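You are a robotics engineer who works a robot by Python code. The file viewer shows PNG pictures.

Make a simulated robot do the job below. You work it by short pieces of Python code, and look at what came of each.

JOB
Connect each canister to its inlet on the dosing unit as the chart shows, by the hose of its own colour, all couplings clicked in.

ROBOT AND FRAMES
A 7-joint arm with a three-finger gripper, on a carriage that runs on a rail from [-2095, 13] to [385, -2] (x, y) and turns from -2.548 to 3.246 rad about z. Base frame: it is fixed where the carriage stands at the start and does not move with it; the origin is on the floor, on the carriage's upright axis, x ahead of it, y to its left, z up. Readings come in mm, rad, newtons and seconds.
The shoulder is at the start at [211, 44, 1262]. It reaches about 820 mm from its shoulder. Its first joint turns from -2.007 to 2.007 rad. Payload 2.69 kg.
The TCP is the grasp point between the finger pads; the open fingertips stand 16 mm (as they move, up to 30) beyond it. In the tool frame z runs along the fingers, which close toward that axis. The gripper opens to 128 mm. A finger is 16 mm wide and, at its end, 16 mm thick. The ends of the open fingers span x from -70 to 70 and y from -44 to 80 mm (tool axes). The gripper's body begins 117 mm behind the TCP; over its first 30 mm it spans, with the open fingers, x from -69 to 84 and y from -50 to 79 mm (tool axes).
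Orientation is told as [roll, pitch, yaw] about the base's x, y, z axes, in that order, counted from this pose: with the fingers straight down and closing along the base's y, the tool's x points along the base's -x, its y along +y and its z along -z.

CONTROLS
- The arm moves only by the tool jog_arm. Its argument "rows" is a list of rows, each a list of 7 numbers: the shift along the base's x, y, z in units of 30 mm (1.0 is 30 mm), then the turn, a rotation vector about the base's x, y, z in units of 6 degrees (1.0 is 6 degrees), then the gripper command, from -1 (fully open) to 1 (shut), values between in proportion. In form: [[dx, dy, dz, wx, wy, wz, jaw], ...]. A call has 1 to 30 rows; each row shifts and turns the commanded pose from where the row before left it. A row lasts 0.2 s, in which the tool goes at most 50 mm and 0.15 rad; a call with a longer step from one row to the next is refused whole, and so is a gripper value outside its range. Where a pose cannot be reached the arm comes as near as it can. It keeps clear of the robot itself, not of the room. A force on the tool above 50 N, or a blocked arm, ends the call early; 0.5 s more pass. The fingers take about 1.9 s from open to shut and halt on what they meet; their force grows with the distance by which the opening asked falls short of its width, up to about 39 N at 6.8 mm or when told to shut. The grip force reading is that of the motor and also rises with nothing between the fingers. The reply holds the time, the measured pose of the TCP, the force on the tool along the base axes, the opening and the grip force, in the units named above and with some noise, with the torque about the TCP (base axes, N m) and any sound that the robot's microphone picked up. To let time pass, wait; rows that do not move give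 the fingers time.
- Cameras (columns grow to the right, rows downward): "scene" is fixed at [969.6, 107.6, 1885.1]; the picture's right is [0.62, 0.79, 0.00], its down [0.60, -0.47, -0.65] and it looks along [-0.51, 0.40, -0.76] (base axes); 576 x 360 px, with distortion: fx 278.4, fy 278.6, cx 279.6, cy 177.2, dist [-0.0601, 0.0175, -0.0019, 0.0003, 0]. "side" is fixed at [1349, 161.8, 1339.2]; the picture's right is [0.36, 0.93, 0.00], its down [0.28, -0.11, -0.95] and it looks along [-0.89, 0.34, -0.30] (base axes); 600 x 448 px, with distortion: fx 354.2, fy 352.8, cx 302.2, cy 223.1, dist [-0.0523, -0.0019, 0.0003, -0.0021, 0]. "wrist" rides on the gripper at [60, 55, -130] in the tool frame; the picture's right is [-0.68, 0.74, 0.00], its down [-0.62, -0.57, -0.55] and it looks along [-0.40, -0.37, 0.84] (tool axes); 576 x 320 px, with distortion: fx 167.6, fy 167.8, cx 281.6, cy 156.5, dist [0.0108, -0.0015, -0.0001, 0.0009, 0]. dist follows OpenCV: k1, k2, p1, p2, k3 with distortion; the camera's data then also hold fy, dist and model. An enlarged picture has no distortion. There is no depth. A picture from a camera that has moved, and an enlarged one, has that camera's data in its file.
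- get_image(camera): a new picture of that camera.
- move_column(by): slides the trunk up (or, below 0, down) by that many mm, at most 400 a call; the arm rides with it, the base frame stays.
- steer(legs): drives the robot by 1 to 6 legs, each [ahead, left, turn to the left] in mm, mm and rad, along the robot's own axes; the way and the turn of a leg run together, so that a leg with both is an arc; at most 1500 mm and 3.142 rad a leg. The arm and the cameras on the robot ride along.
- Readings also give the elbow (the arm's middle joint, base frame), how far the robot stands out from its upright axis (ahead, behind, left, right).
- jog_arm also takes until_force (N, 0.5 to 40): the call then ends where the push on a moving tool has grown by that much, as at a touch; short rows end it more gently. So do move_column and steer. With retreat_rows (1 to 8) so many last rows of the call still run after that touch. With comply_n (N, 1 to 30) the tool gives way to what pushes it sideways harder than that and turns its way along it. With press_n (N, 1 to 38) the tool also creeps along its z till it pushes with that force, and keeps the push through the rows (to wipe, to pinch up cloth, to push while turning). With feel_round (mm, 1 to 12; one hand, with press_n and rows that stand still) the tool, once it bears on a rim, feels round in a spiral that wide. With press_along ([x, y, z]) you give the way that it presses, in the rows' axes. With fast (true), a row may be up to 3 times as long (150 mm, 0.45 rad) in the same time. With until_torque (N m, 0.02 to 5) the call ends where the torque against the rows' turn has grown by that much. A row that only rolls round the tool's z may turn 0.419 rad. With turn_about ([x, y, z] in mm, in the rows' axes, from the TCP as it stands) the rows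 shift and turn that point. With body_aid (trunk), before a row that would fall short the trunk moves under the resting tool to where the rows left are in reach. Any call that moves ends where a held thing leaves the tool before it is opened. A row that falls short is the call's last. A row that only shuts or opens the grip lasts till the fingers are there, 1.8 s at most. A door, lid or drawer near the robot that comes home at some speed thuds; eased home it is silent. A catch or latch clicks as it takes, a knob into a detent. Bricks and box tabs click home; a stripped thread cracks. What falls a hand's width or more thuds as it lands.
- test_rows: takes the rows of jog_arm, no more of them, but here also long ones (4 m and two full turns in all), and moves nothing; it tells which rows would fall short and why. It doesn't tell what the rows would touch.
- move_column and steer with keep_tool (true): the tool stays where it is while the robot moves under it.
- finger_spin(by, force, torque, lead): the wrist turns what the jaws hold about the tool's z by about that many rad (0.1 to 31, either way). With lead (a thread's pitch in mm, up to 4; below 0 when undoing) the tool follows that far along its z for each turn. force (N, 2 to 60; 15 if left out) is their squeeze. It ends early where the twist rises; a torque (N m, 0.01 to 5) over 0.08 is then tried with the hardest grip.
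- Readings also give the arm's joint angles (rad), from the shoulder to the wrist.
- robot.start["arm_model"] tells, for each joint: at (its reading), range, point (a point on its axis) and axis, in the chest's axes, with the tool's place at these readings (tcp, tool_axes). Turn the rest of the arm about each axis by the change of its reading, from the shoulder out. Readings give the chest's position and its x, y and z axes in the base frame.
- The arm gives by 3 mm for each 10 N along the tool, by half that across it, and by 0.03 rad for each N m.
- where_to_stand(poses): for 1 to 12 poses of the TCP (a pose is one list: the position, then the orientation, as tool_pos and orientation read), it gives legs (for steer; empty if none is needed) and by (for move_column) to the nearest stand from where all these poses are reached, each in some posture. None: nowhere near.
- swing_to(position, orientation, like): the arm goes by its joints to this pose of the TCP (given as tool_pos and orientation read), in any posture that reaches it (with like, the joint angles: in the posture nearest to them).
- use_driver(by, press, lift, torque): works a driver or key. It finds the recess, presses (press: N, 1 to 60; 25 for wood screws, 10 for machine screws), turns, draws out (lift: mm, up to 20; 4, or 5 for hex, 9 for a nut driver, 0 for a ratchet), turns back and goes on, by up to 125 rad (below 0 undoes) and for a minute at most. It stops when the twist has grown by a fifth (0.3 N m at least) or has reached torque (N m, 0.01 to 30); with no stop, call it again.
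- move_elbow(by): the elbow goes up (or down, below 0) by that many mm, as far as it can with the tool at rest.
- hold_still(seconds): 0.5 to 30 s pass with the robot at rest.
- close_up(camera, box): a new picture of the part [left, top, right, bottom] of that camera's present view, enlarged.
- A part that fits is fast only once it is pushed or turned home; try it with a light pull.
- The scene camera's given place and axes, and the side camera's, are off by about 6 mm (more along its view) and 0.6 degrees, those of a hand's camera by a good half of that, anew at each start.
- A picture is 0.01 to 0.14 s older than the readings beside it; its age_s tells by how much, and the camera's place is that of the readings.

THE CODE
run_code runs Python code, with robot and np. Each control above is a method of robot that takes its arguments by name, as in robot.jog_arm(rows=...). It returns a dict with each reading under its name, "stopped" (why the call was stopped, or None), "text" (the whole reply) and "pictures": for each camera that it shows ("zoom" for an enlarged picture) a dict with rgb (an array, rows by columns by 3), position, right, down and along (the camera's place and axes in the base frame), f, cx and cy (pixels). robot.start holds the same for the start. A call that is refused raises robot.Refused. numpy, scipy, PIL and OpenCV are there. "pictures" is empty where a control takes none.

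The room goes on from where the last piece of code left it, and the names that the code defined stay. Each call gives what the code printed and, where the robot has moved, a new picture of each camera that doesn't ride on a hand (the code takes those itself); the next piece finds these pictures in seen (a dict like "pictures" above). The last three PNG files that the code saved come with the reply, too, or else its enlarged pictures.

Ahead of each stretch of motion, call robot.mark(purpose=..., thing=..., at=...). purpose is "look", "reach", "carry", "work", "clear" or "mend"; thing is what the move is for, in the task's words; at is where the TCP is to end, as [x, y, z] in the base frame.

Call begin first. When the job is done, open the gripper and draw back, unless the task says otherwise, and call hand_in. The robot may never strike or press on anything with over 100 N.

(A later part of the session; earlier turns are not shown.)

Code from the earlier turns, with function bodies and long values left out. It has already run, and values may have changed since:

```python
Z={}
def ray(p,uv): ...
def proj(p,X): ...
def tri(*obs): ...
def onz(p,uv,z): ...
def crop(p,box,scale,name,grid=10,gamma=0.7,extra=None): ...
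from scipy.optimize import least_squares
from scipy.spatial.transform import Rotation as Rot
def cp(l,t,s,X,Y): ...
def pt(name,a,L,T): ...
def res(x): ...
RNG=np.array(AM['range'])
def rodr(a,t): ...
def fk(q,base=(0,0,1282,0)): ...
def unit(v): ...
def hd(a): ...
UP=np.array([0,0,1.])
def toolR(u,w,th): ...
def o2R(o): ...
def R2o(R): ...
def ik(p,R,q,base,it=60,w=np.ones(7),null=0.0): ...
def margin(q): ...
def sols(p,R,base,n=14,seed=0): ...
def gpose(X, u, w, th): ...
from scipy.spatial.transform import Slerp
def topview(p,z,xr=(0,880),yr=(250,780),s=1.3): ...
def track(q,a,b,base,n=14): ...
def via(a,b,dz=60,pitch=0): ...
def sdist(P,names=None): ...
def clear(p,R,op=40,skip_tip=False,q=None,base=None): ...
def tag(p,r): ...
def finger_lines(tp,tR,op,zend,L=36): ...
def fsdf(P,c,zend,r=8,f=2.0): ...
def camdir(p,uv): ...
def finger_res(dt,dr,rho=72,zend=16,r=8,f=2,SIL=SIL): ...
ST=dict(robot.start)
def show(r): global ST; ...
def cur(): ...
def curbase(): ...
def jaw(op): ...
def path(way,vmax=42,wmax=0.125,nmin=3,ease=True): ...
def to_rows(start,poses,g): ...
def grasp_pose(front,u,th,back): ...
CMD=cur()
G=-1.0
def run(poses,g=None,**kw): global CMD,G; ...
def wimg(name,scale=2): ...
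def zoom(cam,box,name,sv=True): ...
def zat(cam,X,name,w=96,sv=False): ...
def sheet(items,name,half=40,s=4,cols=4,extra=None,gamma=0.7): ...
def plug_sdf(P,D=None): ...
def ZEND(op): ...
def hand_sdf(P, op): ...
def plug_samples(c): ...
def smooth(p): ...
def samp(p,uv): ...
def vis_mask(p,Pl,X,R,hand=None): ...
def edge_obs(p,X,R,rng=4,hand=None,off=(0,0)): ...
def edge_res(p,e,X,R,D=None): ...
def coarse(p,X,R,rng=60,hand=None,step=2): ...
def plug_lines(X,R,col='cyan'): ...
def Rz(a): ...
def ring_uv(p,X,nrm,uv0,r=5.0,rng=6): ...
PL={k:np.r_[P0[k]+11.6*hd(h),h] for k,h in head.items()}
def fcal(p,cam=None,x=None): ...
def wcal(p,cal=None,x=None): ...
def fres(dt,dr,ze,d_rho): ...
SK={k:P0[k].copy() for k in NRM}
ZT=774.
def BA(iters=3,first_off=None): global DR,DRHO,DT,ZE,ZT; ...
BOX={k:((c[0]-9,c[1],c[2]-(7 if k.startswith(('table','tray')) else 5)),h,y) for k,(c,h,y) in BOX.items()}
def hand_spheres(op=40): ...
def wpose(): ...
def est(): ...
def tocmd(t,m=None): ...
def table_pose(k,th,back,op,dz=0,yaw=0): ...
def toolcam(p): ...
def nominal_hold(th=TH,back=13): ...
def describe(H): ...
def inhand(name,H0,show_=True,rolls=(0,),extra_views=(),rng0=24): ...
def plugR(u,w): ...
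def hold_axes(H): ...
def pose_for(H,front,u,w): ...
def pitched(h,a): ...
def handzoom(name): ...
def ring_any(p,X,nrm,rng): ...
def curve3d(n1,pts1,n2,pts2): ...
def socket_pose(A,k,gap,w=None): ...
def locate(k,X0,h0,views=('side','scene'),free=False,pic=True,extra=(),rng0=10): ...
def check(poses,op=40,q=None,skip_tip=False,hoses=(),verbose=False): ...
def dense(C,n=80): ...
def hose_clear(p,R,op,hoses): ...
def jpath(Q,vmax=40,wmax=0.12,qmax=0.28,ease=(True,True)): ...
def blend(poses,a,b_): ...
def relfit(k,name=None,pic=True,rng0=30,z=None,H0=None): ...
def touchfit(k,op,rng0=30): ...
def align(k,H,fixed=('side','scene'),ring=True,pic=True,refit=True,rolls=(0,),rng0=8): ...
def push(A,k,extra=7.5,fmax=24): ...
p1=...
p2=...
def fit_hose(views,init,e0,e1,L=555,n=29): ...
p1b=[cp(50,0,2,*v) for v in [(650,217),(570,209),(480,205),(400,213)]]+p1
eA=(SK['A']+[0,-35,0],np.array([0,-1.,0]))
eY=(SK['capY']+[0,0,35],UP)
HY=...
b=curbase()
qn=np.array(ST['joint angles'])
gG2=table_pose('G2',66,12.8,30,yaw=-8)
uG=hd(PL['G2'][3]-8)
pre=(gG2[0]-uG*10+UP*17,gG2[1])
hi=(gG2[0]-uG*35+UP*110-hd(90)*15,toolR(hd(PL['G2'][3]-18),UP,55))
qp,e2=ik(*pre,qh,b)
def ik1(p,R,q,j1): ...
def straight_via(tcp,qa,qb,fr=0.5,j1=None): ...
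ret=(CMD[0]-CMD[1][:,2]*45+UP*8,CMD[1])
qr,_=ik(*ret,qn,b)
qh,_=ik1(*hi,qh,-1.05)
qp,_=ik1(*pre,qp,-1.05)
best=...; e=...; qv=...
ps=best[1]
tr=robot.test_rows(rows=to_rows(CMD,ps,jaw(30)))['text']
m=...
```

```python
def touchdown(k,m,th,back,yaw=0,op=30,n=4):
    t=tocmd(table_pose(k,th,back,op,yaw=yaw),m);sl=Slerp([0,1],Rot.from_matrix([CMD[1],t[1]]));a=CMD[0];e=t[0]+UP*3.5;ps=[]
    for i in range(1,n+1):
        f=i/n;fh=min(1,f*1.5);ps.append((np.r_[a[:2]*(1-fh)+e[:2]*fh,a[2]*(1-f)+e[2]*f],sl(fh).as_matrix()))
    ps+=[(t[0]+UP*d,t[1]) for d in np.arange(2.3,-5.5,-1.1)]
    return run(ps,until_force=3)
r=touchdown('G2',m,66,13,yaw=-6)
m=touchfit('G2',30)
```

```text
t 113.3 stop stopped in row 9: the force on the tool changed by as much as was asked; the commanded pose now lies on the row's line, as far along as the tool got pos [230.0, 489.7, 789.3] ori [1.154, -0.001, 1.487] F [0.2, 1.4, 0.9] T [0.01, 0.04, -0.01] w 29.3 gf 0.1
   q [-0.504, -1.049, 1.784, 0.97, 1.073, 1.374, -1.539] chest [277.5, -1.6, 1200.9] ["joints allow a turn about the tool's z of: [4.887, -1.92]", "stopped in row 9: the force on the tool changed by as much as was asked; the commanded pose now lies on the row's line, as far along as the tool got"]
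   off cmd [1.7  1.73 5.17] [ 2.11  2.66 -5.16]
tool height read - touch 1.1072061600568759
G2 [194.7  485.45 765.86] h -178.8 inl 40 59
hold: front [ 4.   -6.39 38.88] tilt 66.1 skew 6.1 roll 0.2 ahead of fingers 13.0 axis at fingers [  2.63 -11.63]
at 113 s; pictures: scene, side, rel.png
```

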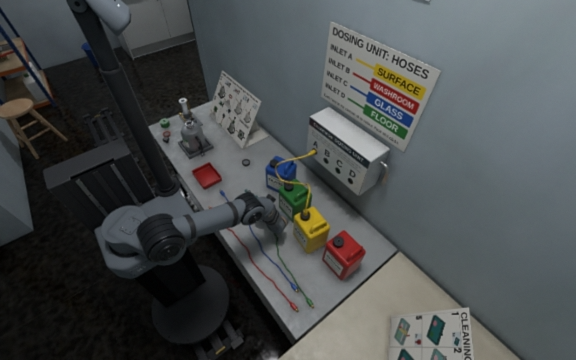

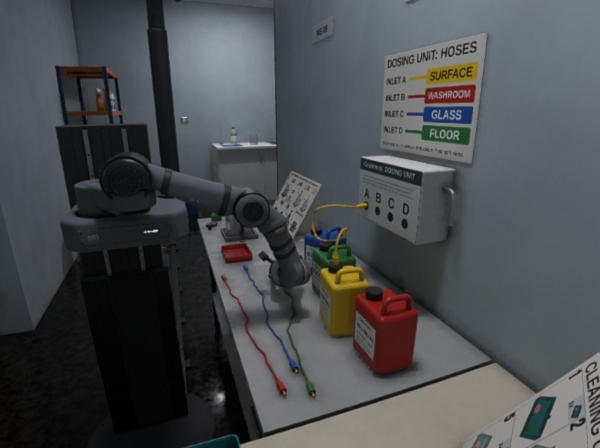

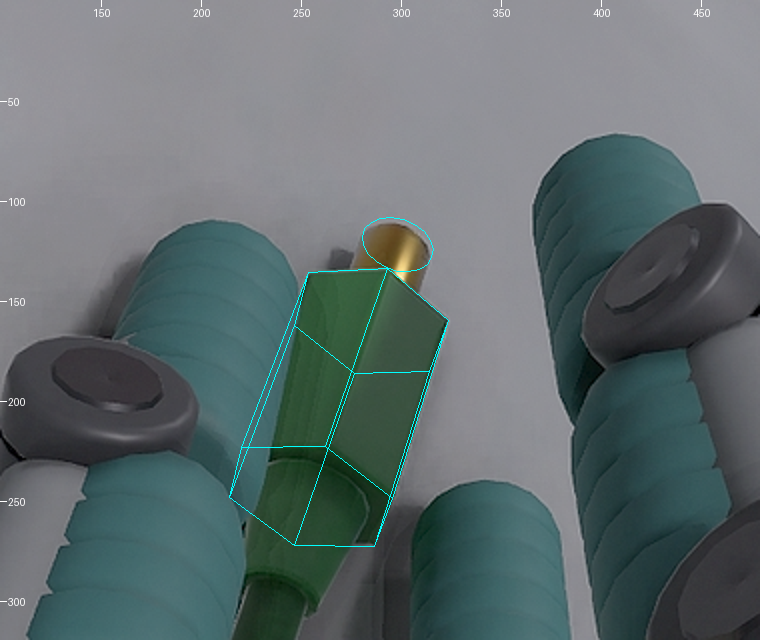

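```python
def close_on(dx,du=0,down=2.8):
    c=CMD;u=unit(np.r_[c[1][:2,2],0]);s=c[1][:,0]*dx+u*du
    return run([(c[0]+s*0.8-UP*down*0.4,c[1]),(c[0]+s-UP*down,c[1]),(c[0]+s-UP*down,c[1])],[G,jaw(11),jaw(11)])
r=close_on(2.6)
zoom('wrist',[222,105,330,165],'w11',False)
H=inhand('w11',nominal_hold(66,13.5),rolls=(0,-10,10,-20,20,30))
```

```text
t 114.0 stop None pos [229.7, 483.9, 787.5] ori [1.154, -0.001, 1.488] F [0.4, -1.3, 2.9] T [-0.08, 0.08, 0.06] w 20.1 gf 17.7
   q [-0.501, -1.051, 1.792, 0.97, 1.075, 1.375, -1.548] chest [277.6, -2.1, 1201.0] ["joints allow a turn about the tool's z of: [4.887, -1.92]"]
   off cmd [-0.08 -3.21  1.  ] [-0. -0.  1.]
inliers 41 of 57 sd [0.12 0.12 0.36 0.37 0.42 0.8 ]
hold: front [ 1.21 -2.42 39.8 ] tilt 65.4 skew 4.1 roll 16.3 ahead of fingers 14.0 axis at fingers [ 0.19 -8.25]
at 114 s; pictures: scene, side, s1.png
```

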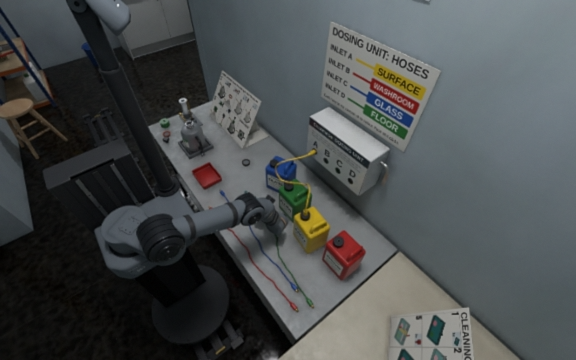

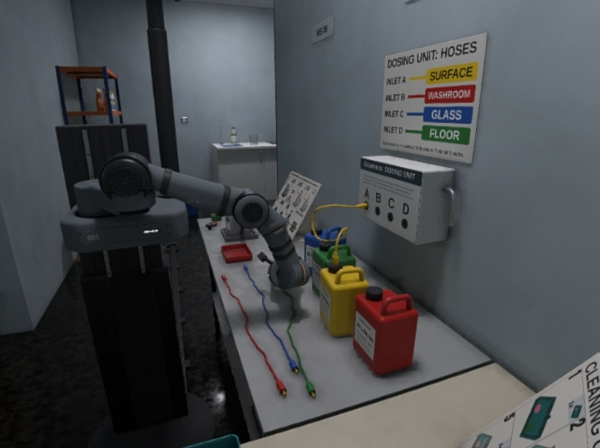

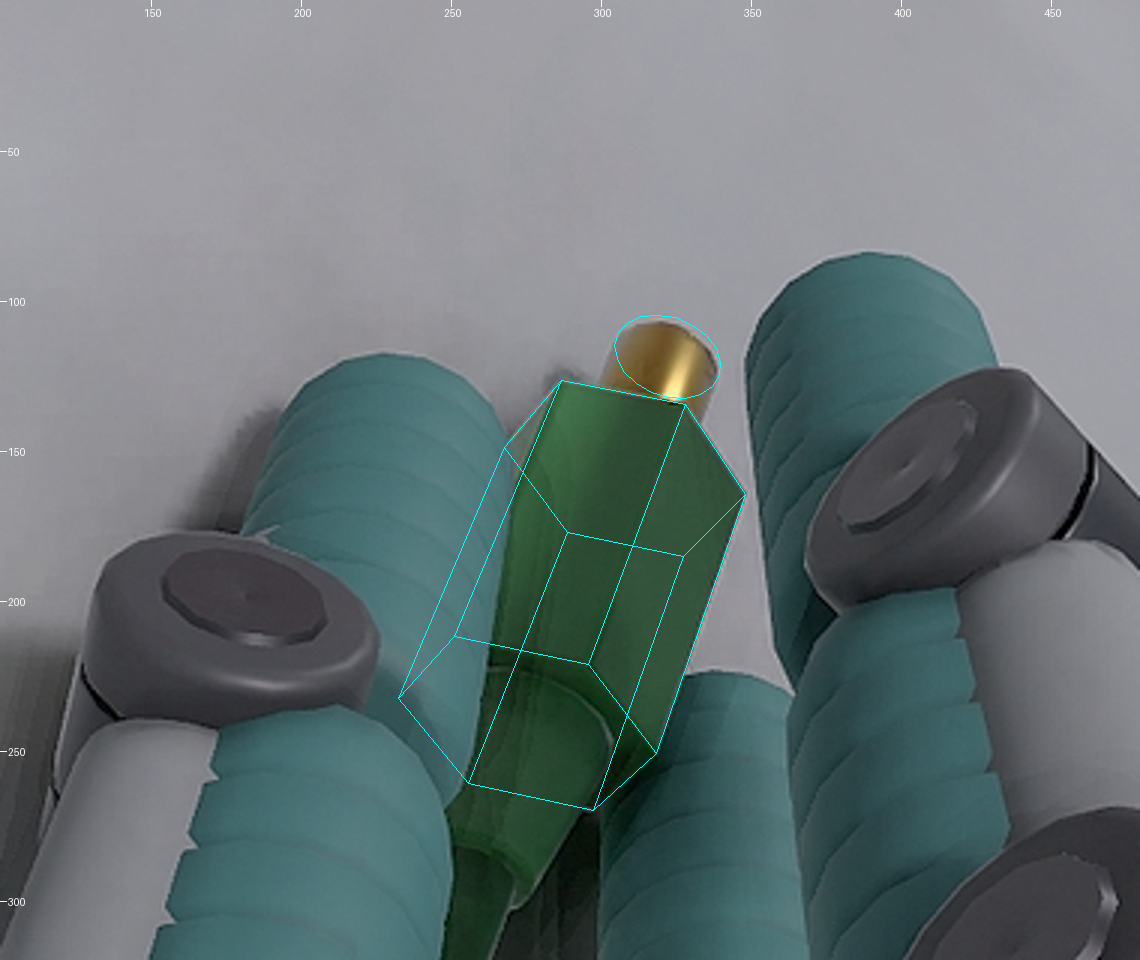

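```python
capT=pose_for(H,SK['capG'],-UP,hd(242))
robot.mark(purpose='carry',thing='green hose coupling to the green canister',at=list(capT[0]))
way=[CMD,pose_for(H,[212,478,825],*pitched(178,12)),pose_for(H,[310,485,945],*pitched(200,55)),pose_for(H,[385,560,982],*pitched(235,85)),pose_for(H,SK['capG']+[0,-2,29],-UP,hd(242))]
ps=path(way,vmax=28,wmax=0.11);q=check(ps,19,hoses=[HY]);check(ps,19,skip_tip=True);tr=robot.test_rows(rows=to_rows(CMD,ps,G))['text'];print(tr)
if tr.startswith('every'):
    r=run(ps)
    zoom('scene',[220,140,380,320],'s2');zoom('side',[220,180,440,420],'s3')
    A_=align('capG',H,rolls=(0,8))
```

```text
n 22 clear (11, 'table', 'tip') ikerr 0.1 margin 0.79 [-0.71 -1.17  0.69  1.7  -0.74  0.54 -0.39] hose [68, 65, 65, 67, 68, 64, 61, 65, 63, 67, 67, 67, 67, 66, 62, 56, 51, 48, 47, 37, 30, 25]
n 22 clear (14, 'cY', 'wr') ikerr 0.1 margin 0.79 [-0.71 -1.17  0.69  1.7  -0.74  0.54 -0.39] hose []
every row is in reach
t 119.4 stop None pos [373.1, 587.3, 999.2] ori [-0.433, -0.068, 2.648] F [0.2, 0.2, -0.6] T [0.0, 0.06, 0.0] w 18.8 gf 29.7
   q [-0.702, -1.194, 0.698, 1.689, -0.749, 0.553, -0.377] chest [277.4, -1.5, 1201.0] ["joints allow a turn about the tool's z of: [4.014, -2.793]"]
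   off cmd [-0.82 -0.38  0.45] [ 0.51 -5.12 -5.1 ]
inliers 38 of 51 sd [0.12 0.13 0.37 0.31 0.39 0.74]
hold: front [ 1.12 -1.66 39.45] tilt 63.5 skew 3.8 roll 20.8 ahead of fingers 13.8 axis at fingers [ 0.2  -7.82]
wrist ring off [ 1.4 -1.4] 4.9 2.89
hold: front [ 1.13 -1.61 39.3 ] tilt 63.7 skew 3.7 roll 20.0 ahead of fingers 13.6 axis at fingers [ 0.26 -7.64]
tool [373.11 584.47 998.26] vs read [-2.07 -3.78 -0.72] socket shift [-0.04 -0.22 -0.2 ] | tip-socket [-1.19 -6.02 16.9 ] front-socket [-1.01 -5.79 28.9 ] axis [  -1.5   -2.  -100. ] n 48 [60, 25] | top finger behind front -2.0
at 121 s; pictures: scene, side, s2.png, s3.png, al.png
```

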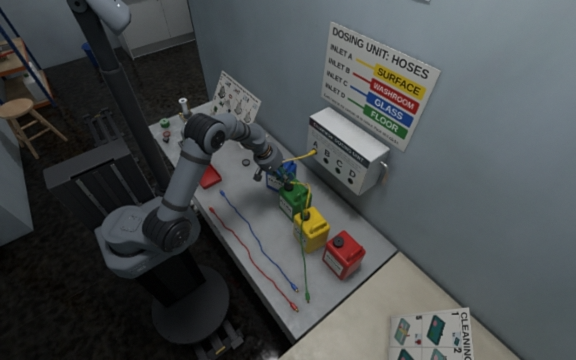

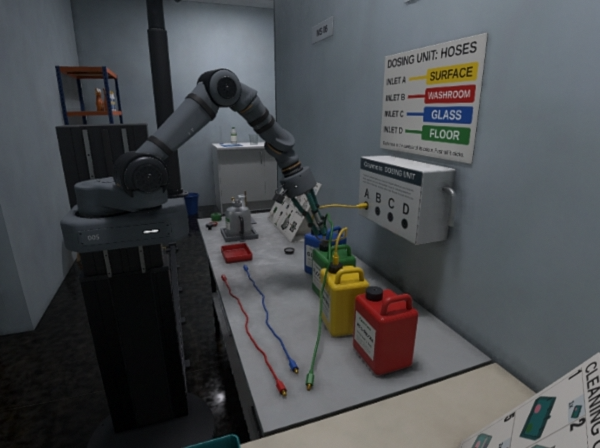

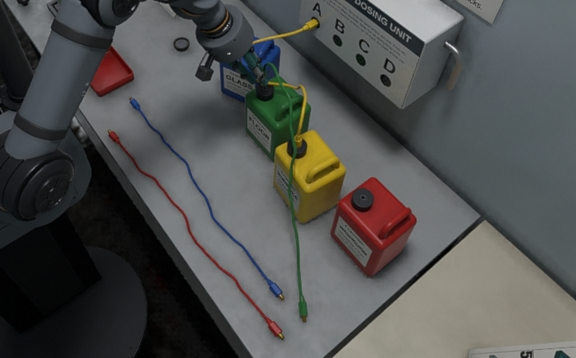

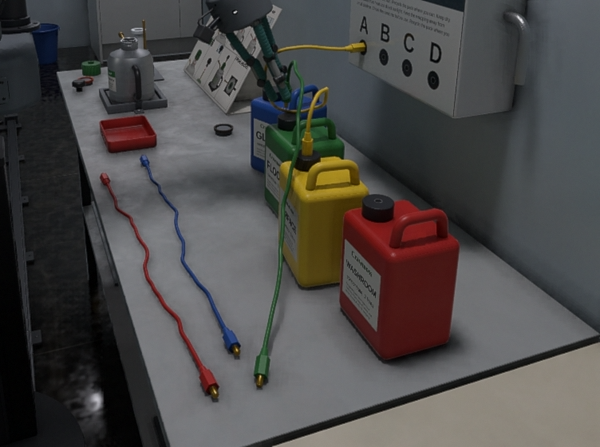

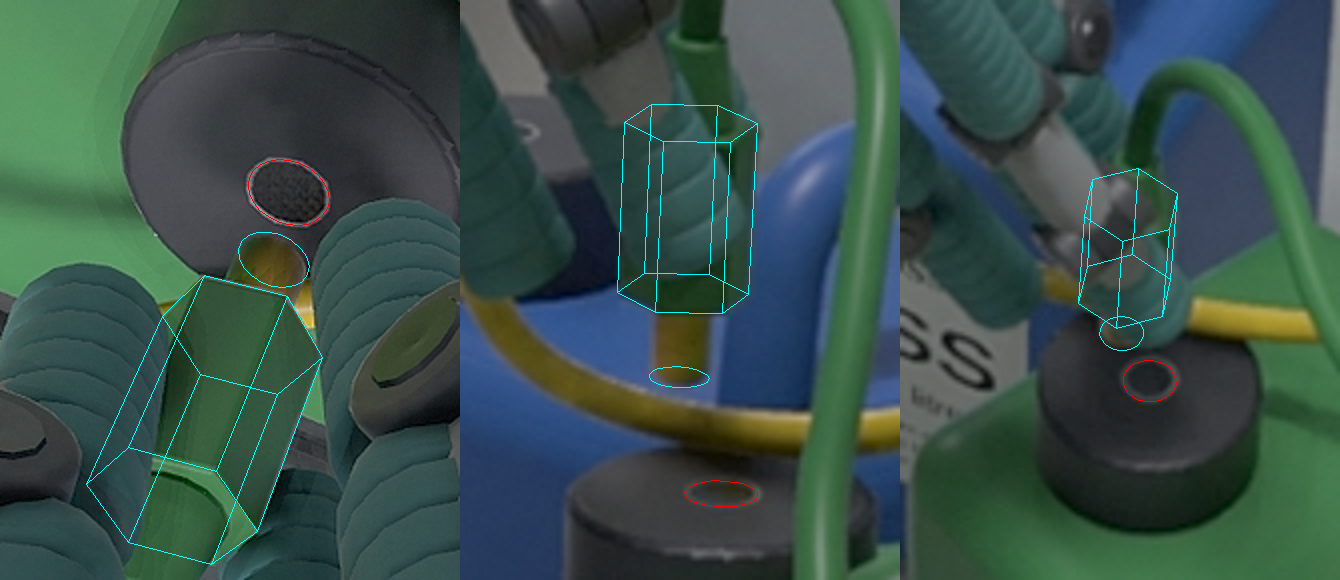

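```python
SK['capG']=A_['S'].copy()
t=socket_pose(A_,'capG',14.6)
r=run(path([CMD,t],vmax=7,nmin=3))
A_=align('capG',A_['H'])
```

```text
t 123.9 stop None pos [372.9, 591.1, 983.5] ori [-0.458, -0.064, 2.657] F [0.2, 0.3, -0.4] T [0.03, 0.0, 0.01] w 19.2 gf 29.8
   q [-0.67, -1.236, 0.75, 1.672, -0.838, 0.52, -0.271] chest [277.6, -1.7, 1201.0] ["joints allow a turn about the tool's z of: [4.014, -3.142]"]
   off cmd [-1.49 -1.69 -0.5 ] [ 0.99 -4.89  2.11]
inliers 40 of 56 sd [0.13 0.14 0.38 0.34 0.47 0.93]
hold: front [ 1.19 -1.48 39.35] tilt 63.1 skew 4.0 roll 20.3 ahead of fingers 13.8 axis at fingers [ 0.23 -7.7 ]
wrist ring off [-1.  -0.8] 4.7 0.69
hold: front [ 1.89 -0.88 37.18] tilt 63.9 skew 3.5 roll 19.5 ahead of fingers 11.3 axis at fingers [ 1.2  -5.83]
tool [373.75 590.98 981.99] vs read [-1.41 -1.14 -0.98] socket shift [-0.06 -0.01 -0.01] | tip-socket [ 0.   -0.27  2.6 ] front-socket [ 0.04 -0.32 14.6 ] axis [  -0.3    0.4 -100. ] n 50 [56, 24] | top finger behind front -3.5
at 124 s; pictures: scene, side, al.png
```

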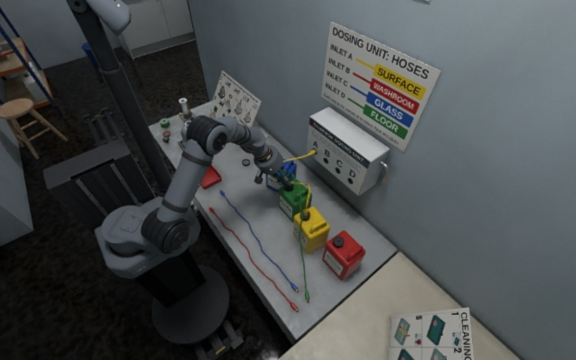

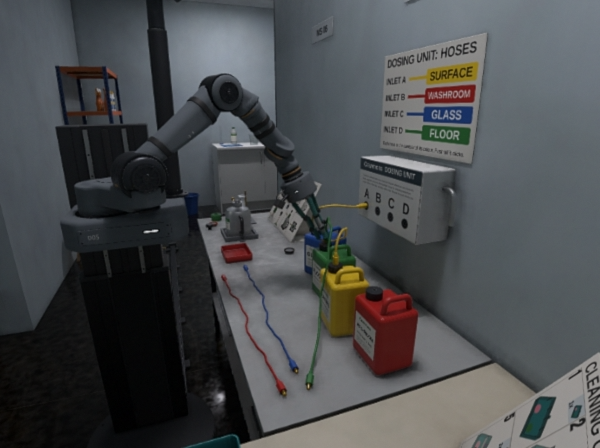

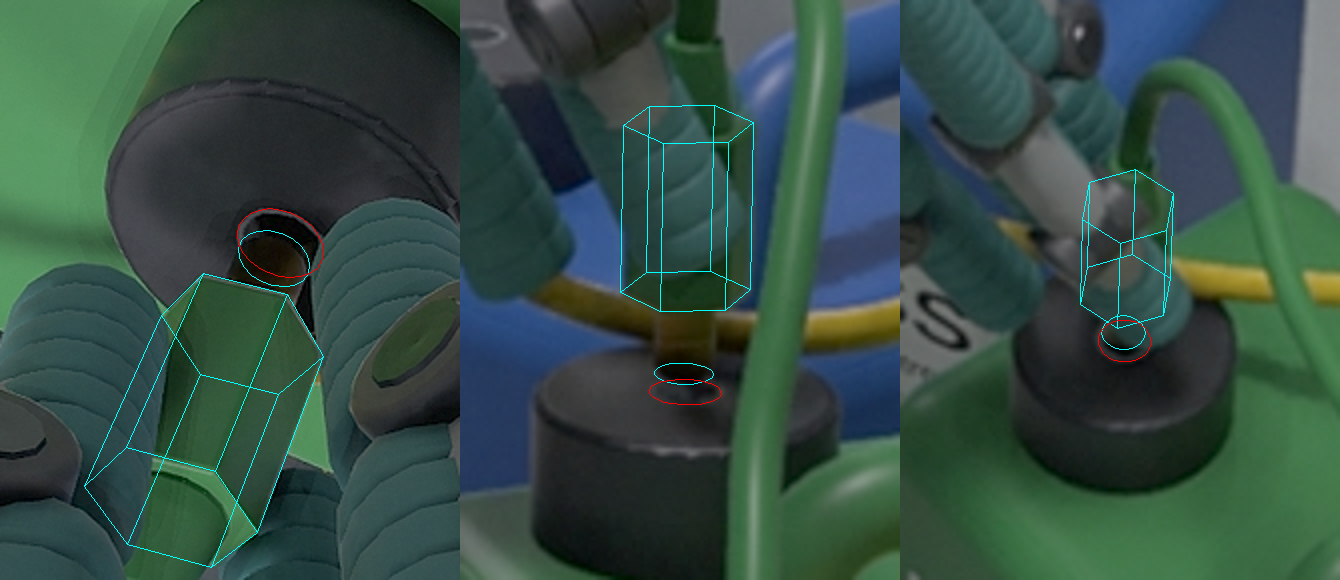

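```python
robot.mark(purpose='work',thing='push the green coupling into the green canister',at=list(capT[0]))
r=push(A_,'capG')
if 'snap' in r['text']:
    c=CMD;r=run([(c[0]+UP*d,c[1]) for d in (4,7.5,9.5,10.8)])
A_=align('capG',A_['H'],ring=False)
zoom('scene',[255,165,351,315],'e1',False);zoom('side',[270,215,390,400],'e2',False)
crop('e1',(150,0,430,358),3,'s1',grid=20);crop('e2',(140,0,460,447),2,'s2',grid=20)
```

```text
t 126.0 stop None pos [374.3, 592.4, 977.7] ori [-0.46, -0.066, 2.657] F [0.1, -0.4, 3.4] T [0.07, 0.0, 0.0] w 18.8 gf 29.0
   q [-0.658, -1.248, 0.771, 1.663, -0.859, 0.508, -0.241] chest [277.5, -1.9, 1201.0] ["joints allow a turn about the tool's z of: [4.014, -3.316]"]
   off cmd [ 0.05 -0.84  1.86] [ 7.9  -1.01  1.99]
t 128.1 stop None pos [374.3, 591.8, 969.4] ori [-0.468, -0.066, 2.659] F [1.0, -0.3, 12.7] T [0.21, -0.17, -0.05] w 18.8 gf 28.3
   q [-0.637, -1.276, 0.803, 1.651, -0.902, 0.494, -0.185] chest [279.1, -3.4, 1201.9] ["joints allow a turn about the tool's z of: [4.014, -3.491]", 'heard: snap']
   off cmd [ 0.05 -1.44  7.46] [14.97 -4.72  3.47]
t 129.0 stop None pos [374.4, 592.2, 969.5] ori [-0.45, -0.066, 2.657] F [-0.8, 0.4, -7.5] T [-0.12, 0.14, 0.05] w 18.8 gf 28.5
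   q [-0.66, -1.243, 0.789, 1.66, -0.855, 0.497, -0.239] chest [277.4, -0.7, 1201.1] ["joints allow a turn about the tool's z of: [4.014, -3.316]"]
   off cmd [ 0.15 -1.04 -3.24] [-0.92  3.65  2.64]
inliers 41 of 50 sd [0.14 0.17 0.36 0.46 0.55 0.86]
hold: front [ 1.02 -1.28 39.19] tilt 62.6 skew 3.5 roll 23.4 ahead of fingers 13.7 axis at fingers [ 0.19 -7.56]
hold: front [ 2.54 -0.16 34.27] tilt 65.3 skew 1.6 roll 23.8 ahead of fingers 7.9 axis at fingers [ 2.32 -3.46]
tool [377.1  592.79 969.8 ] vs read [ 1.34 -0.69  1.  ] socket shift [0. 0. 0.] | tip-socket [ 2.86 -0.42 -7.45] front-socket [ 3.11 -0.83  4.54] axis [ -2.1   3.4 -99.9] n 49 [40, 14] | top finger behind front -5.1
at 131 s; pictures: scene, side, al.png, s1.png, s2.png
```

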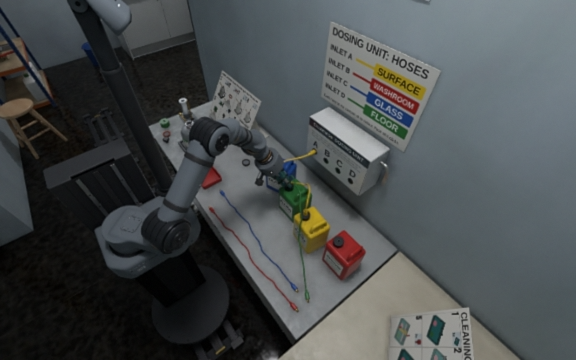

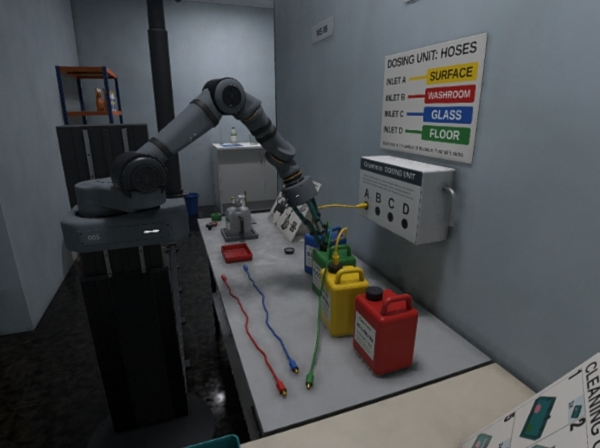

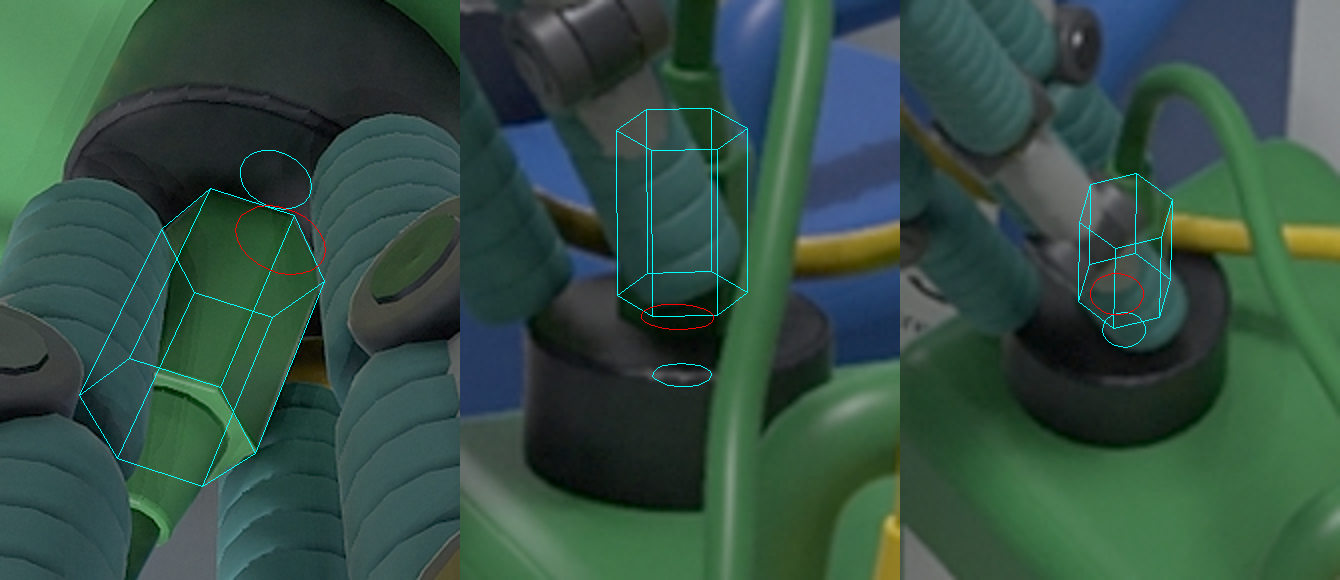

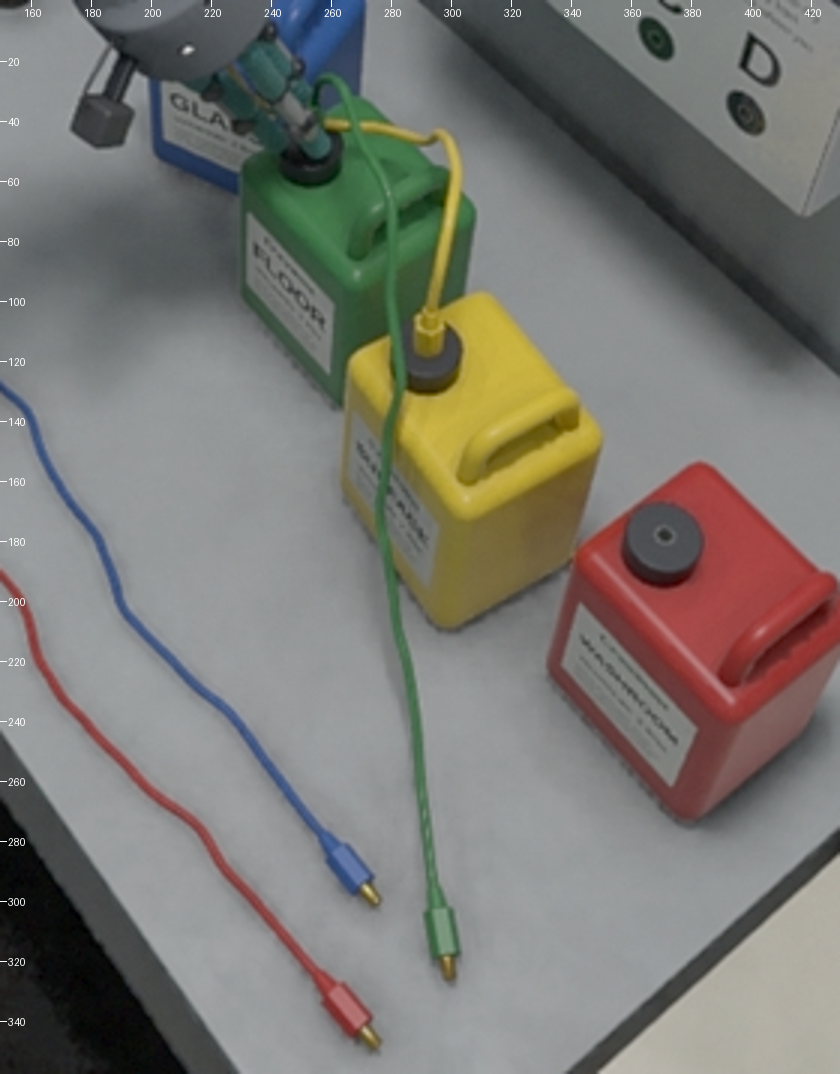

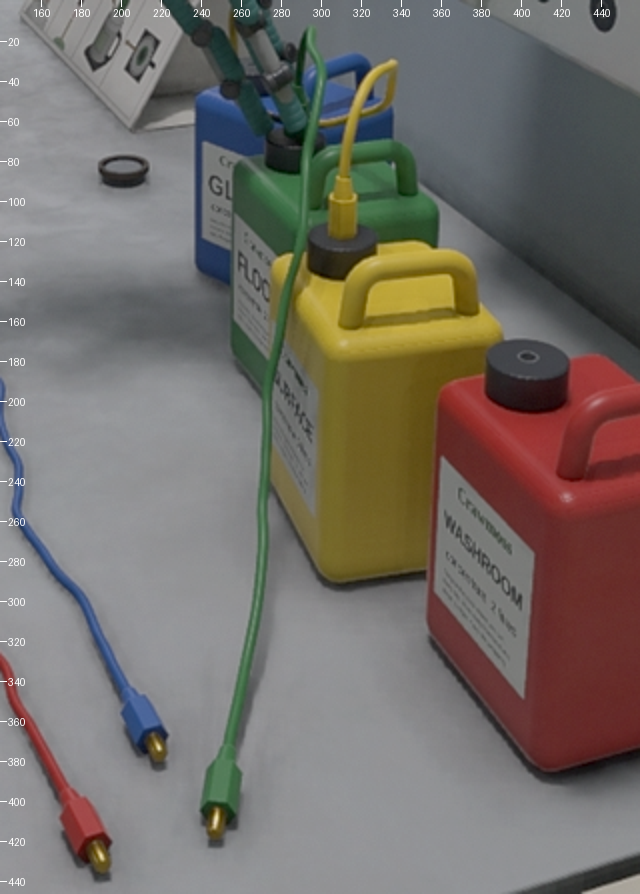

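```python
fr=tri(('e2',cp(140,0,2,217,808)),('e1',cp(150,0,3,445,955)))[0];re=tri(('e2',cp(140,0,2,228,748)),('e1',cp(150,0,3,436,888)))[0]
h=np.degrees(np.arctan2(*(fr-re)[1::-1]));print(fr,re,h)
locate('G1',[fr[0],fr[1],ZT],h,free=True)
p1=[cp(140,0,2,*v) for v in [(300,70),(310,30),(322,70),(312,130),(305,215),(288,295),(271,385),(265,470),(261,560),(250,640),(237,710)]]
p2=[cp(150,0,3,*v) for v in [(318,95),(335,77),(355,120),(385,185),(392,260),(396,330),(398,400),(383,480),(388,560),(402,650),(415,730),(422,810)]]
eG=(SK['capG']+[0,0,35],UP);u=hd(PL['G1'][3]);e1_=(PL['G1'][:3]-35*u,-u)
HG=fit_hose([('e2',p1),('e1',p2)],[eG[0],[400,600,1010],[470,560,970],[560,510,890],[650,450,800],e1_[0]],eG,e1_);print(HG.round())
PL['G1'][2]=ZT
for yaw in (0,8,14,20,26):
    g=table_pose('G1',69,15,30,yaw=yaw);print(yaw,hand_sdf((HG-g[0])@g[1],30).round()[12:],round(hose_clear(*g,30,[HG[:24]])),clear(*g,30,True))
```

```text
[764.93 397.08 766.7 ] [736.27 414.63 772.34] -31.477286764525903
G1 [768.5  396.09 766.94] heading -29.4 pitch -6.8 roll 1.2 inl 0.74 [96, 94]
cost 17.6
[[ 382.  607.  969.]
 [ 386.  607.  989.]
 [ 395.  606. 1006.]
 [ 408.  602. 1020.]
 [ 424.  596. 1029.]
 [ 443.  589. 1032.]
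 [ 461.  583. 1030.]
 [ 479.  576. 1025.]
 [ 495.  569. 1015.]
 [ 508.  561. 1004.]
 [ 520.  553.  990.]
 [ 531.  546.  975.]
 [ 541.  540.  959.]
 [ 550.  533.  942.]
 [ 558.  526.  926.]
 [ 565.  518.  909.]
 [ 572.  510.  892.]
 [ 581.  503.  876.]
 [ 592.  496.  861.]
 [ 603.  490.  846.]
 [ 616.  484.  832.]
 [ 629.  478.  819.]
 [ 644.  471.  807.]
 [ 658.  463.  796.]
 [ 673.  453.  787.]
 [ 689.  444.  779.]
 [ 705.  433.  773.]
 [ 721.  423.  769.]
 [ 738.  413.  767.]]
0 [ 78.  62.  47.  31.  15.  -1. -18. -35. -30. -11.   8.  16.  10.  10.  14.   8.  13.] -38 [(-66, 'cY', 'wr'), (-17, 'cG', 'wr'), (3, 'cR', 'cam')]
8 [ 74.  58.  43.  28.  13.  -3. -20. -27. -27.  -9.  -0.   2.   3.   4.   9.   5.  10.] -30 [(-30, 'cY', 'wr'), (5, 'cG', 'wr'), (19, 'cR', 'cam')]
14 [ 68.  53.  38.  24.  11.   2.  -5.  -9. -11.  -6.  -6.  -4.  -0.   0.   6.   2.   8.] -14 [(-1, 'cY', 'wr'), (24, 'hY', 'cam'), (25, 'table', 'body')]
20 [79. 67. 55. 43. 31. 22. 14.  9.  5.  2.  7.  5.  3.  5.  4. -0.  6.] -1 [(8, 'cY', 'cam'), (25, 'table', 'body'), (27, 'hY', 'cam')]
26 [100.  88.  76.  63.  51.  41.  32.  26.  20.  15.  20.  15.  11.  10.   4.  -3.   4.] 12 [(19, 'cY', 'cam'), (25, 'table', 'body'), (34, 'hY', 'cam')]
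at 133 s; pictures: lo.png
```

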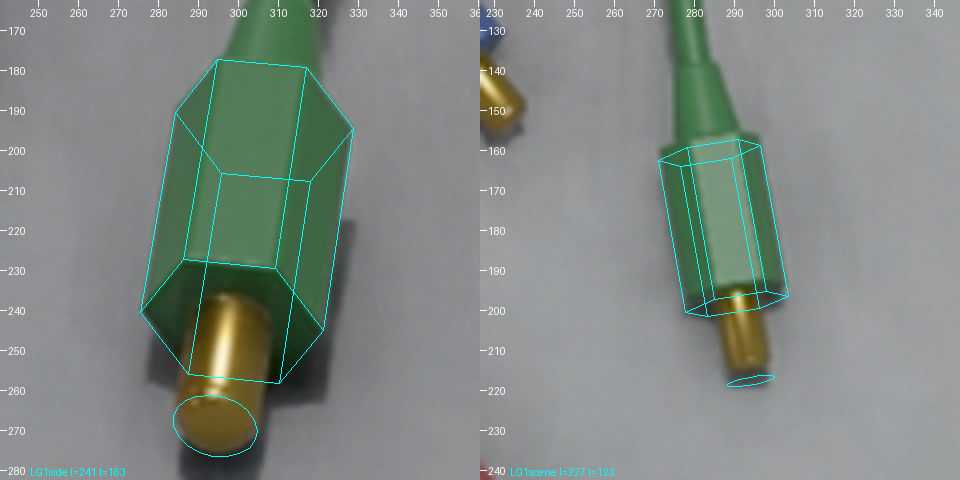

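```python
locate('G1',PL['G1'][:3]+[-2,1,0],PL['G1'][3],free=True,rng0=6)
PL['G1'][2]=ZT
BOX['capY']=((540,565,950),(22,22,22),0)
for th in (40,45,50,55,60):
    for yaw in (0,6,12):
        g=table_pose('G1',th,15,30,yaw=yaw);print(th,yaw,'green',round(hose_clear(*g,30,[HG[:25]])),'yellow',round(hose_clear(*g,30,[HY])),clear(*g,30,True))
```

```text
G1 [768.34 396.18 766.81] heading -29.5 pitch -6.8 roll 1.3 inl 0.71 [96, 98]
40 0 green 21 yellow 29 [(3, 'hY', 'wr'), (5, 'capY', 'wr'), (14, 'cY', 'wr')]
40 6 green 27 yellow 39 [(15, 'hY', 'wr'), (16, 'capY', 'wr'), (21, 'cY', 'body')]
40 12 green 32 yellow 53 [(30, 'hY', 'wr'), (31, 'capY', 'wr'), (32, 'cY', 'body')]
45 0 green -5 yellow 9 [(-18, 'capY', 'wr'), (-9, 'hY', 'wr'), (1, 'cY', 'wr')]
45 6 green 4 yellow 23 [(-1, 'capY', 'wr'), (6, 'hY', 'wr'), (14, 'cY', 'body')]
45 12 green 20 yellow 41 [(19, 'capY', 'wr'), (24, 'hY', 'wr'), (25, 'cY', 'body')]
50 0 green -30 yellow -9 [(-33, 'capY', 'wr'), (-11, 'hY', 'wr'), (-10, 'cY', 'wr')]
50 6 green -13 yellow 10 [(-11, 'capY', 'wr'), (2, 'cY', 'wr'), (6, 'hY', 'wr')]
50 12 green 8 yellow 32 [(11, 'capY', 'wr'), (17, 'cY', 'wr'), (25, 'hY', 'wr')]
55 0 green -46 yellow -16 [(-41, 'capY', 'wr'), (-29, 'cY', 'wr'), (-11, 'hY', 'wr')]
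55 6 green -22 yellow 6 [(-18, 'capY', 'wr'), (-17, 'cY', 'wr'), (9, 'hY', 'wr')]
55 12 green -1 yellow 31 [(3, 'cY', 'wr'), (6, 'capY', 'wr'), (29, 'hY', 'wr')]
60 0 green -36 yellow -7 [(-51, 'cY', 'wr'), (-49, 'capY', 'wr'), (-3, 'hY', 'wr')]
60 6 green -21 yellow 14 [(-33, 'cY', 'wr'), (-24, 'capY', 'wr'), (15, 'cG', 'wr')]
60 12 green -10 yellow 38 [(-7, 'cY', 'wr'), (2, 'capY', 'wr'), (29, 'cR', 'cam')]
at 135 s; pictures: lo.png
```

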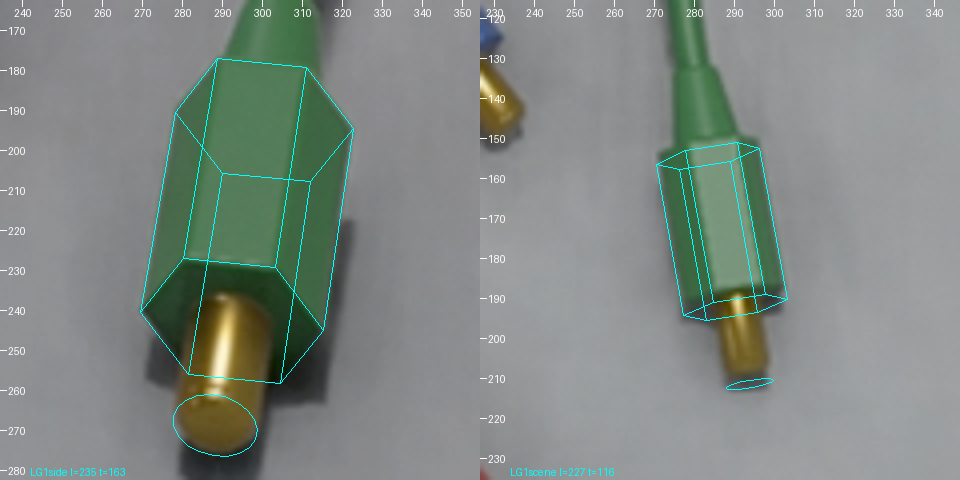

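```python
PL['G1'][:2]+=-1.6*hd(PL['G1'][3])[:2]
BOX['plugB1']=((705,385,766),(18,9,8),0)
for th in (58,61,64):
    for yaw in (15,18,21):
        g=table_pose('G1',th,15,34,yaw=yaw);S_,nm=hand_spheres(34);P_=S_[:,:3]@g[1].T+g[0]
        print(th,yaw,'green',round(hose_clear(*g,34,[HG[:25]])),'B1',round((sdist(P_,['plugB1'])['plugB1']-S_[:,3]).min()),clear(*g,34,True))
b=curbase();qn=np.array(ST['joint angles'])
gG1=table_pose('G1',61,15,34,yaw=18);uG=hd(PL['G1'][3]+18)
for q in sols(*gG1,b,n=10)[:4]: print(q,margin(q).min().round(2))
```

```text
58 15 green 1 B1 -4 [(8, 'cY', 'wr'), (16, 'capY', 'wr'), (34, 'cR', 'cam')]
58 18 green 6 B1 -4 [(21, 'cY', 'wr'), (29, 'capY', 'wr'), (38, 'hY', 'cam')]
58 21 green 9 B1 -4 [(25, 'cY', 'cam'), (37, 'hY', 'cam'), (42, 'capY', 'wr')]
61 15 green -4 B1 -5 [(5, 'cY', 'wr'), (15, 'capY', 'wr'), (32, 'hY', 'cam')]
61 18 green 2 B1 -5 [(18, 'cY', 'wr'), (29, 'capY', 'wr'), (32, 'hY', 'cam')]
61 21 green 7 B1 -5 [(20, 'cY', 'cam'), (32, 'hY', 'cam'), (43, 'capY', 'wr')]
64 15 green -8 B1 -7 [(4, 'cY', 'wr'), (18, 'capY', 'wr'), (27, 'hY', 'cam')]
64 18 green -2 B1 -7 [(13, 'cY', 'cam'), (27, 'hY', 'cam'), (31, 'capY', 'wr')]
64 21 green 4 B1 -7 [(15, 'cY', 'cam'), (28, 'hY', 'cam'), (39, 'table', 'body')]
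[-0.8  -0.62  1.62  1.41 -1.8   1.27 -2.06] 0.94
[-0.89 -0.51  1.61  1.44  1.99 -1.26  1.82] 0.87
at 135 s; pictures: none, as the robot has not moved
```

```python
del BOX['plugB1']
locate('B1',PL['B1'][:3],PL['B1'][3],pic=False);PL['B1'][2]=ZT
gB1=table_pose('B1',67,13,30,yaw=0);uB=hd(PL['B1'][3]);print(clear(*gB1,30,True),hose_clear(*gB1,30,[HG]))
c0=(CMD[0]-UP*3,CMD[1])
ret=(c0[0]-c0[1][:,2]*55,c0[1])
pre=(gB1[0]-uB*8+UP*17,gB1[1])
way=[c0,ret,(np.array([440,430,1000.]),toolR(hd(300),UP,8)),(np.array([610,372,880.]),toolR(hd(352),UP,52)),pre]
ps=path(way,vmax=38,wmax=0.125);check(ps,30,hoses=[HY,HG[3:]]);check(ps,30,skip_tip=True);tr=robot.test_rows(rows=to_rows(c0,ps,jaw(30)))['text'];print(tr)
if tr.startswith('every') and len(ps)<=30:
    robot.mark(purpose='clear',thing='green coupling on the green canister',at=list(ret[0]))
    r=run([c0,c0],[G,jaw(30)])
    robot.mark(purpose='reach',thing='blue hose, right coupling',at=list(gB1[0]))
    r=run(ps)
    m=relfit('B1');zoom('side',[220,180,440,420],'s3')
```

```text
B1 [711.16 384.85 765.87] heading 0.1 pitch 0.0 roll -0.2 inl 0.73 [94, 99]
[(30, 'table', 'body'), (52, 'cY', 'cam'), (62, 'hY', 'cam')] 14.815256799921265
n 26 clear (18, 'table', 'tip') ikerr 0.1 margin 0.59 [-0.62 -1.14  1.63  1.6  -1.81  1.36 -1.86] hose [11, 9, 28, 44, 46, 54, 60, 65, 67, 76, 83, 90, 94, 94, 94, 95, 95, 95, 93, 90, 83, 73, 60, 39, 22, 18]
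n 26 clear (47, 'table', 'body') ikerr 0.1 margin 0.59 [-0.62 -1.14  1.63  1.6  -1.81  1.36 -1.86] hose []
every row is in reach
t 139.4 stop None pos [373.4, 592.2, 970.7] ori [-0.46, -0.062, 2.658] F [-0.2, -0.1, 0.0] T [0.0, 0.01, 0.02] w 29.5 gf 0.1
   q [-0.649, -1.26, 0.791, 1.656, -0.88, 0.501, -0.215] chest [278.8, -1.8, 1201.1] ["joints allow a turn about the tool's z of: [4.014, -3.316]"]
   off cmd [-0.85 -1.04  0.96] [ 6.04 -4.54  3.01]
t 145.1 stop None pos [668.3, 383.8, 803.5] ori [1.163, 0.0, -1.569] F [-0.4, 0.0, 0.3] T [0.0, -0.02, 0.01] w 29.5 gf 0.1
   q [-0.616, -1.145, 1.627, 1.602, -1.805, 1.358, -1.861] chest [278.9, -1.9, 1201.1] ["joints allow a turn about the tool's z of: [3.142, -1.222]"]
   off cmd [-0.96 -0.97 -0.62] [-0.01  6.37  0.  ]
B1 seen [714.13 389.56 765.71] h 0.8 shift [ 2.97  4.71 -0.15] dh 0.7 inl 37 47
hold: front [  3.6  -16.93  55.86] tilt 66.7 skew 0.6 roll -0.1 ahead of fingers 31.3 axis at fingers [  3.27 -29.34]
at 145 s; pictures: scene, side, rel.png, s3.png
```

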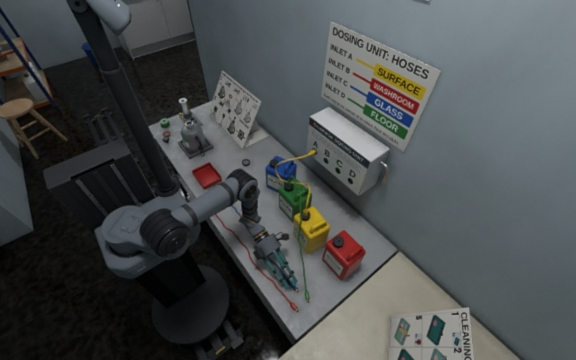

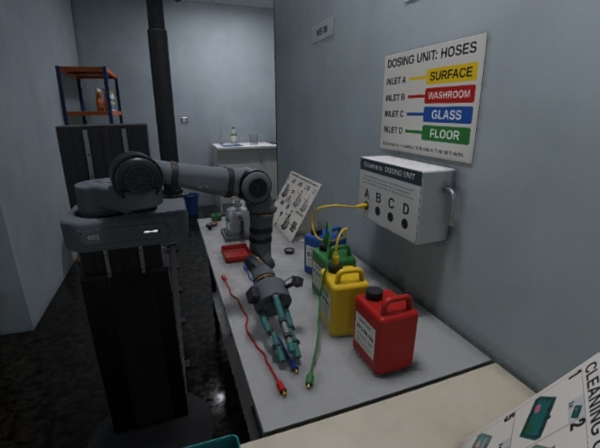

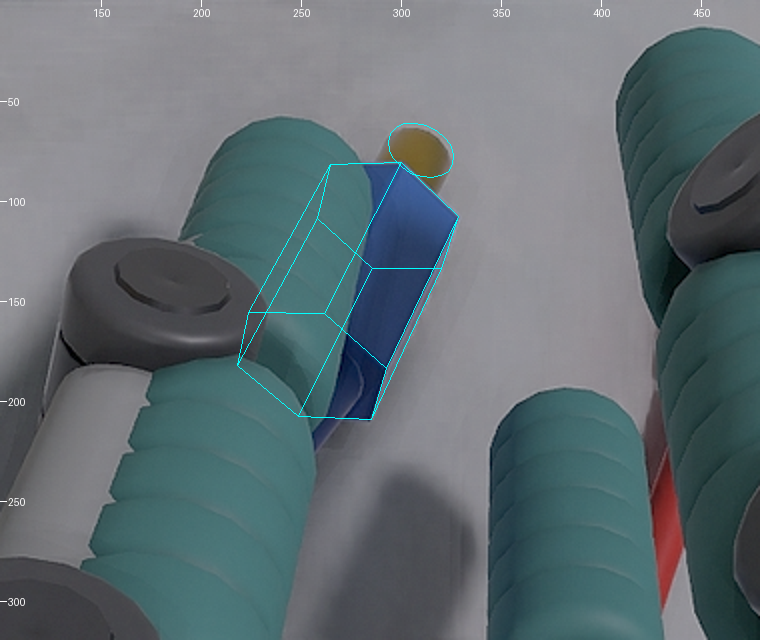

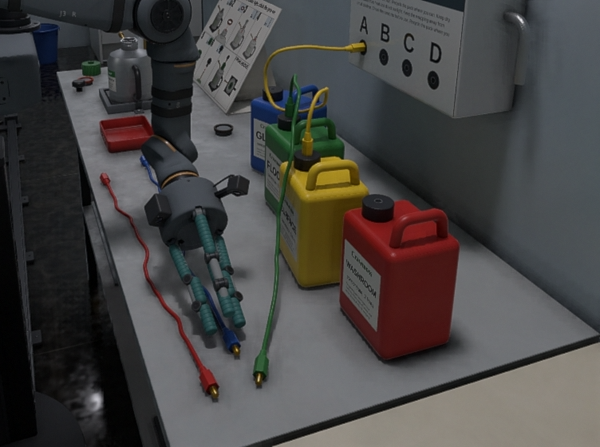

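```python
r=touchdown('B1',m,67,13.5)
m=touchfit('B1',30)
```

```text
t 147.4 stop stopped in row 9: the force on the tool changed by as much as was asked; the commanded pose now lies on the row's line, as far along as the tool got pos [679.0, 388.6, 788.4] ori [1.172, -0.004, -1.56] F [0.5, 0.2, 0.7] T [0.02, -0.01, -0.02] w 29.5 gf 0.1
   q [-0.618, -1.108, 1.684, 1.534, -1.85, 1.372, -1.88] chest [278.8, -1.9, 1201.0] ["joints allow a turn about the tool's z of: [2.967, -1.222]", "stopped in row 9: the force on the tool changed by as much as was asked; the commanded pose now lies on the row's line, as far along as the tool got"]
   off cmd [-0.45  0.48  6.06] [-1.64  3.07 -1.81]
tool height read - touch 1.8196105775809883
B1 [712.66 391.4  765.86] h 0.2 inl 44 71
hold: front [ 0.89 -7.38 37.25] tilt 67.1 skew -0.5 roll 0.1 ahead of fingers 11.0 axis at fingers [  0.98 -11.66]
at 147 s; pictures: scene, side, rel.png
```

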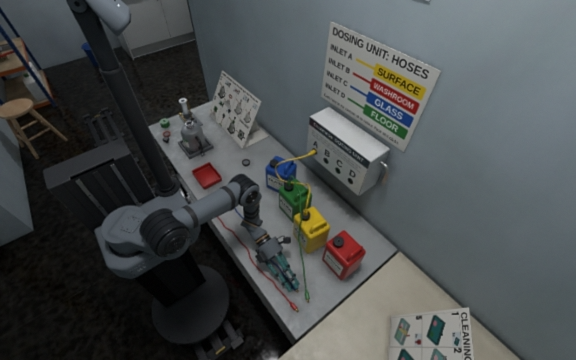

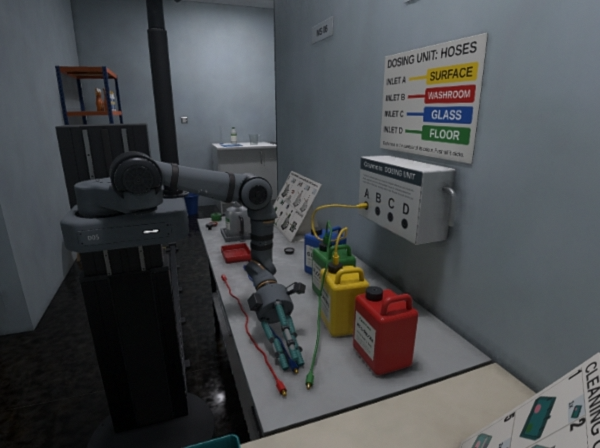

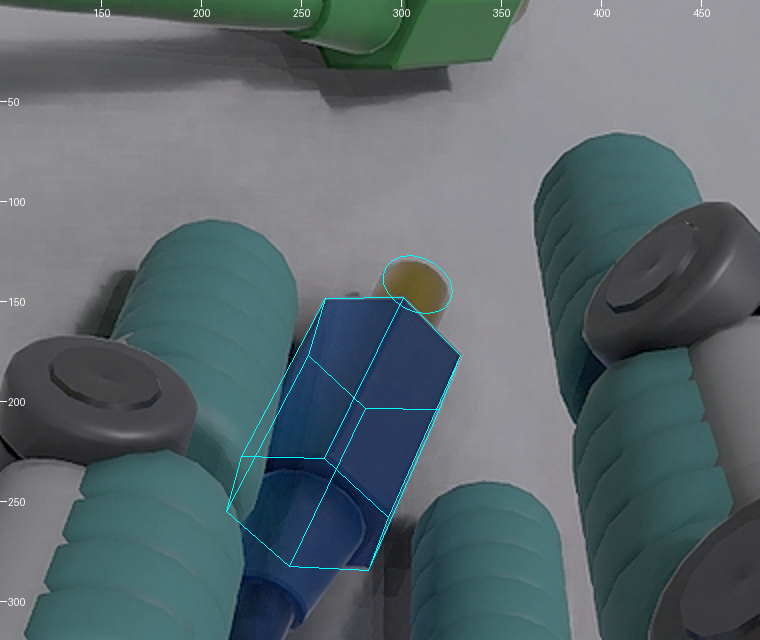

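```python
r=close_on(1.0,-2.6,down=2.2)
zoom('wrist',[222,105,330,165],'w12',False)
H=inhand('w12',nominal_hold(67,14),rolls=(0,-10,10,-20,20,30))
```

```text
t 148.2 stop None pos [675.4, 387.0, 787.0] ori [1.174, -0.003, -1.56] F [-0.6, -0.5, 0.8] T [-0.03, 0.0, 0.02] w 21.1 gf 18.3
   q [-0.627, -1.105, 1.693, 1.525, -1.843, 1.372, -1.881] chest [278.8, -1.9, 1201.0] ["joints allow a turn about the tool's z of: [2.967, -1.222]"]
   off cmd [-0.99 -2.58  0.8 ] [ 1.02 -1.99  0.01]
inliers 52 of 65 sd [0.15 0.14 0.42 0.28 0.3  0.63]
hold: front [-0.12 -5.23 39.56] tilt 67.2 skew -0.3 roll 2.0 ahead of fingers 13.5 axis at fingers [ -0.05 -10.47]
at 148 s; pictures: scene, side, s1.png
```

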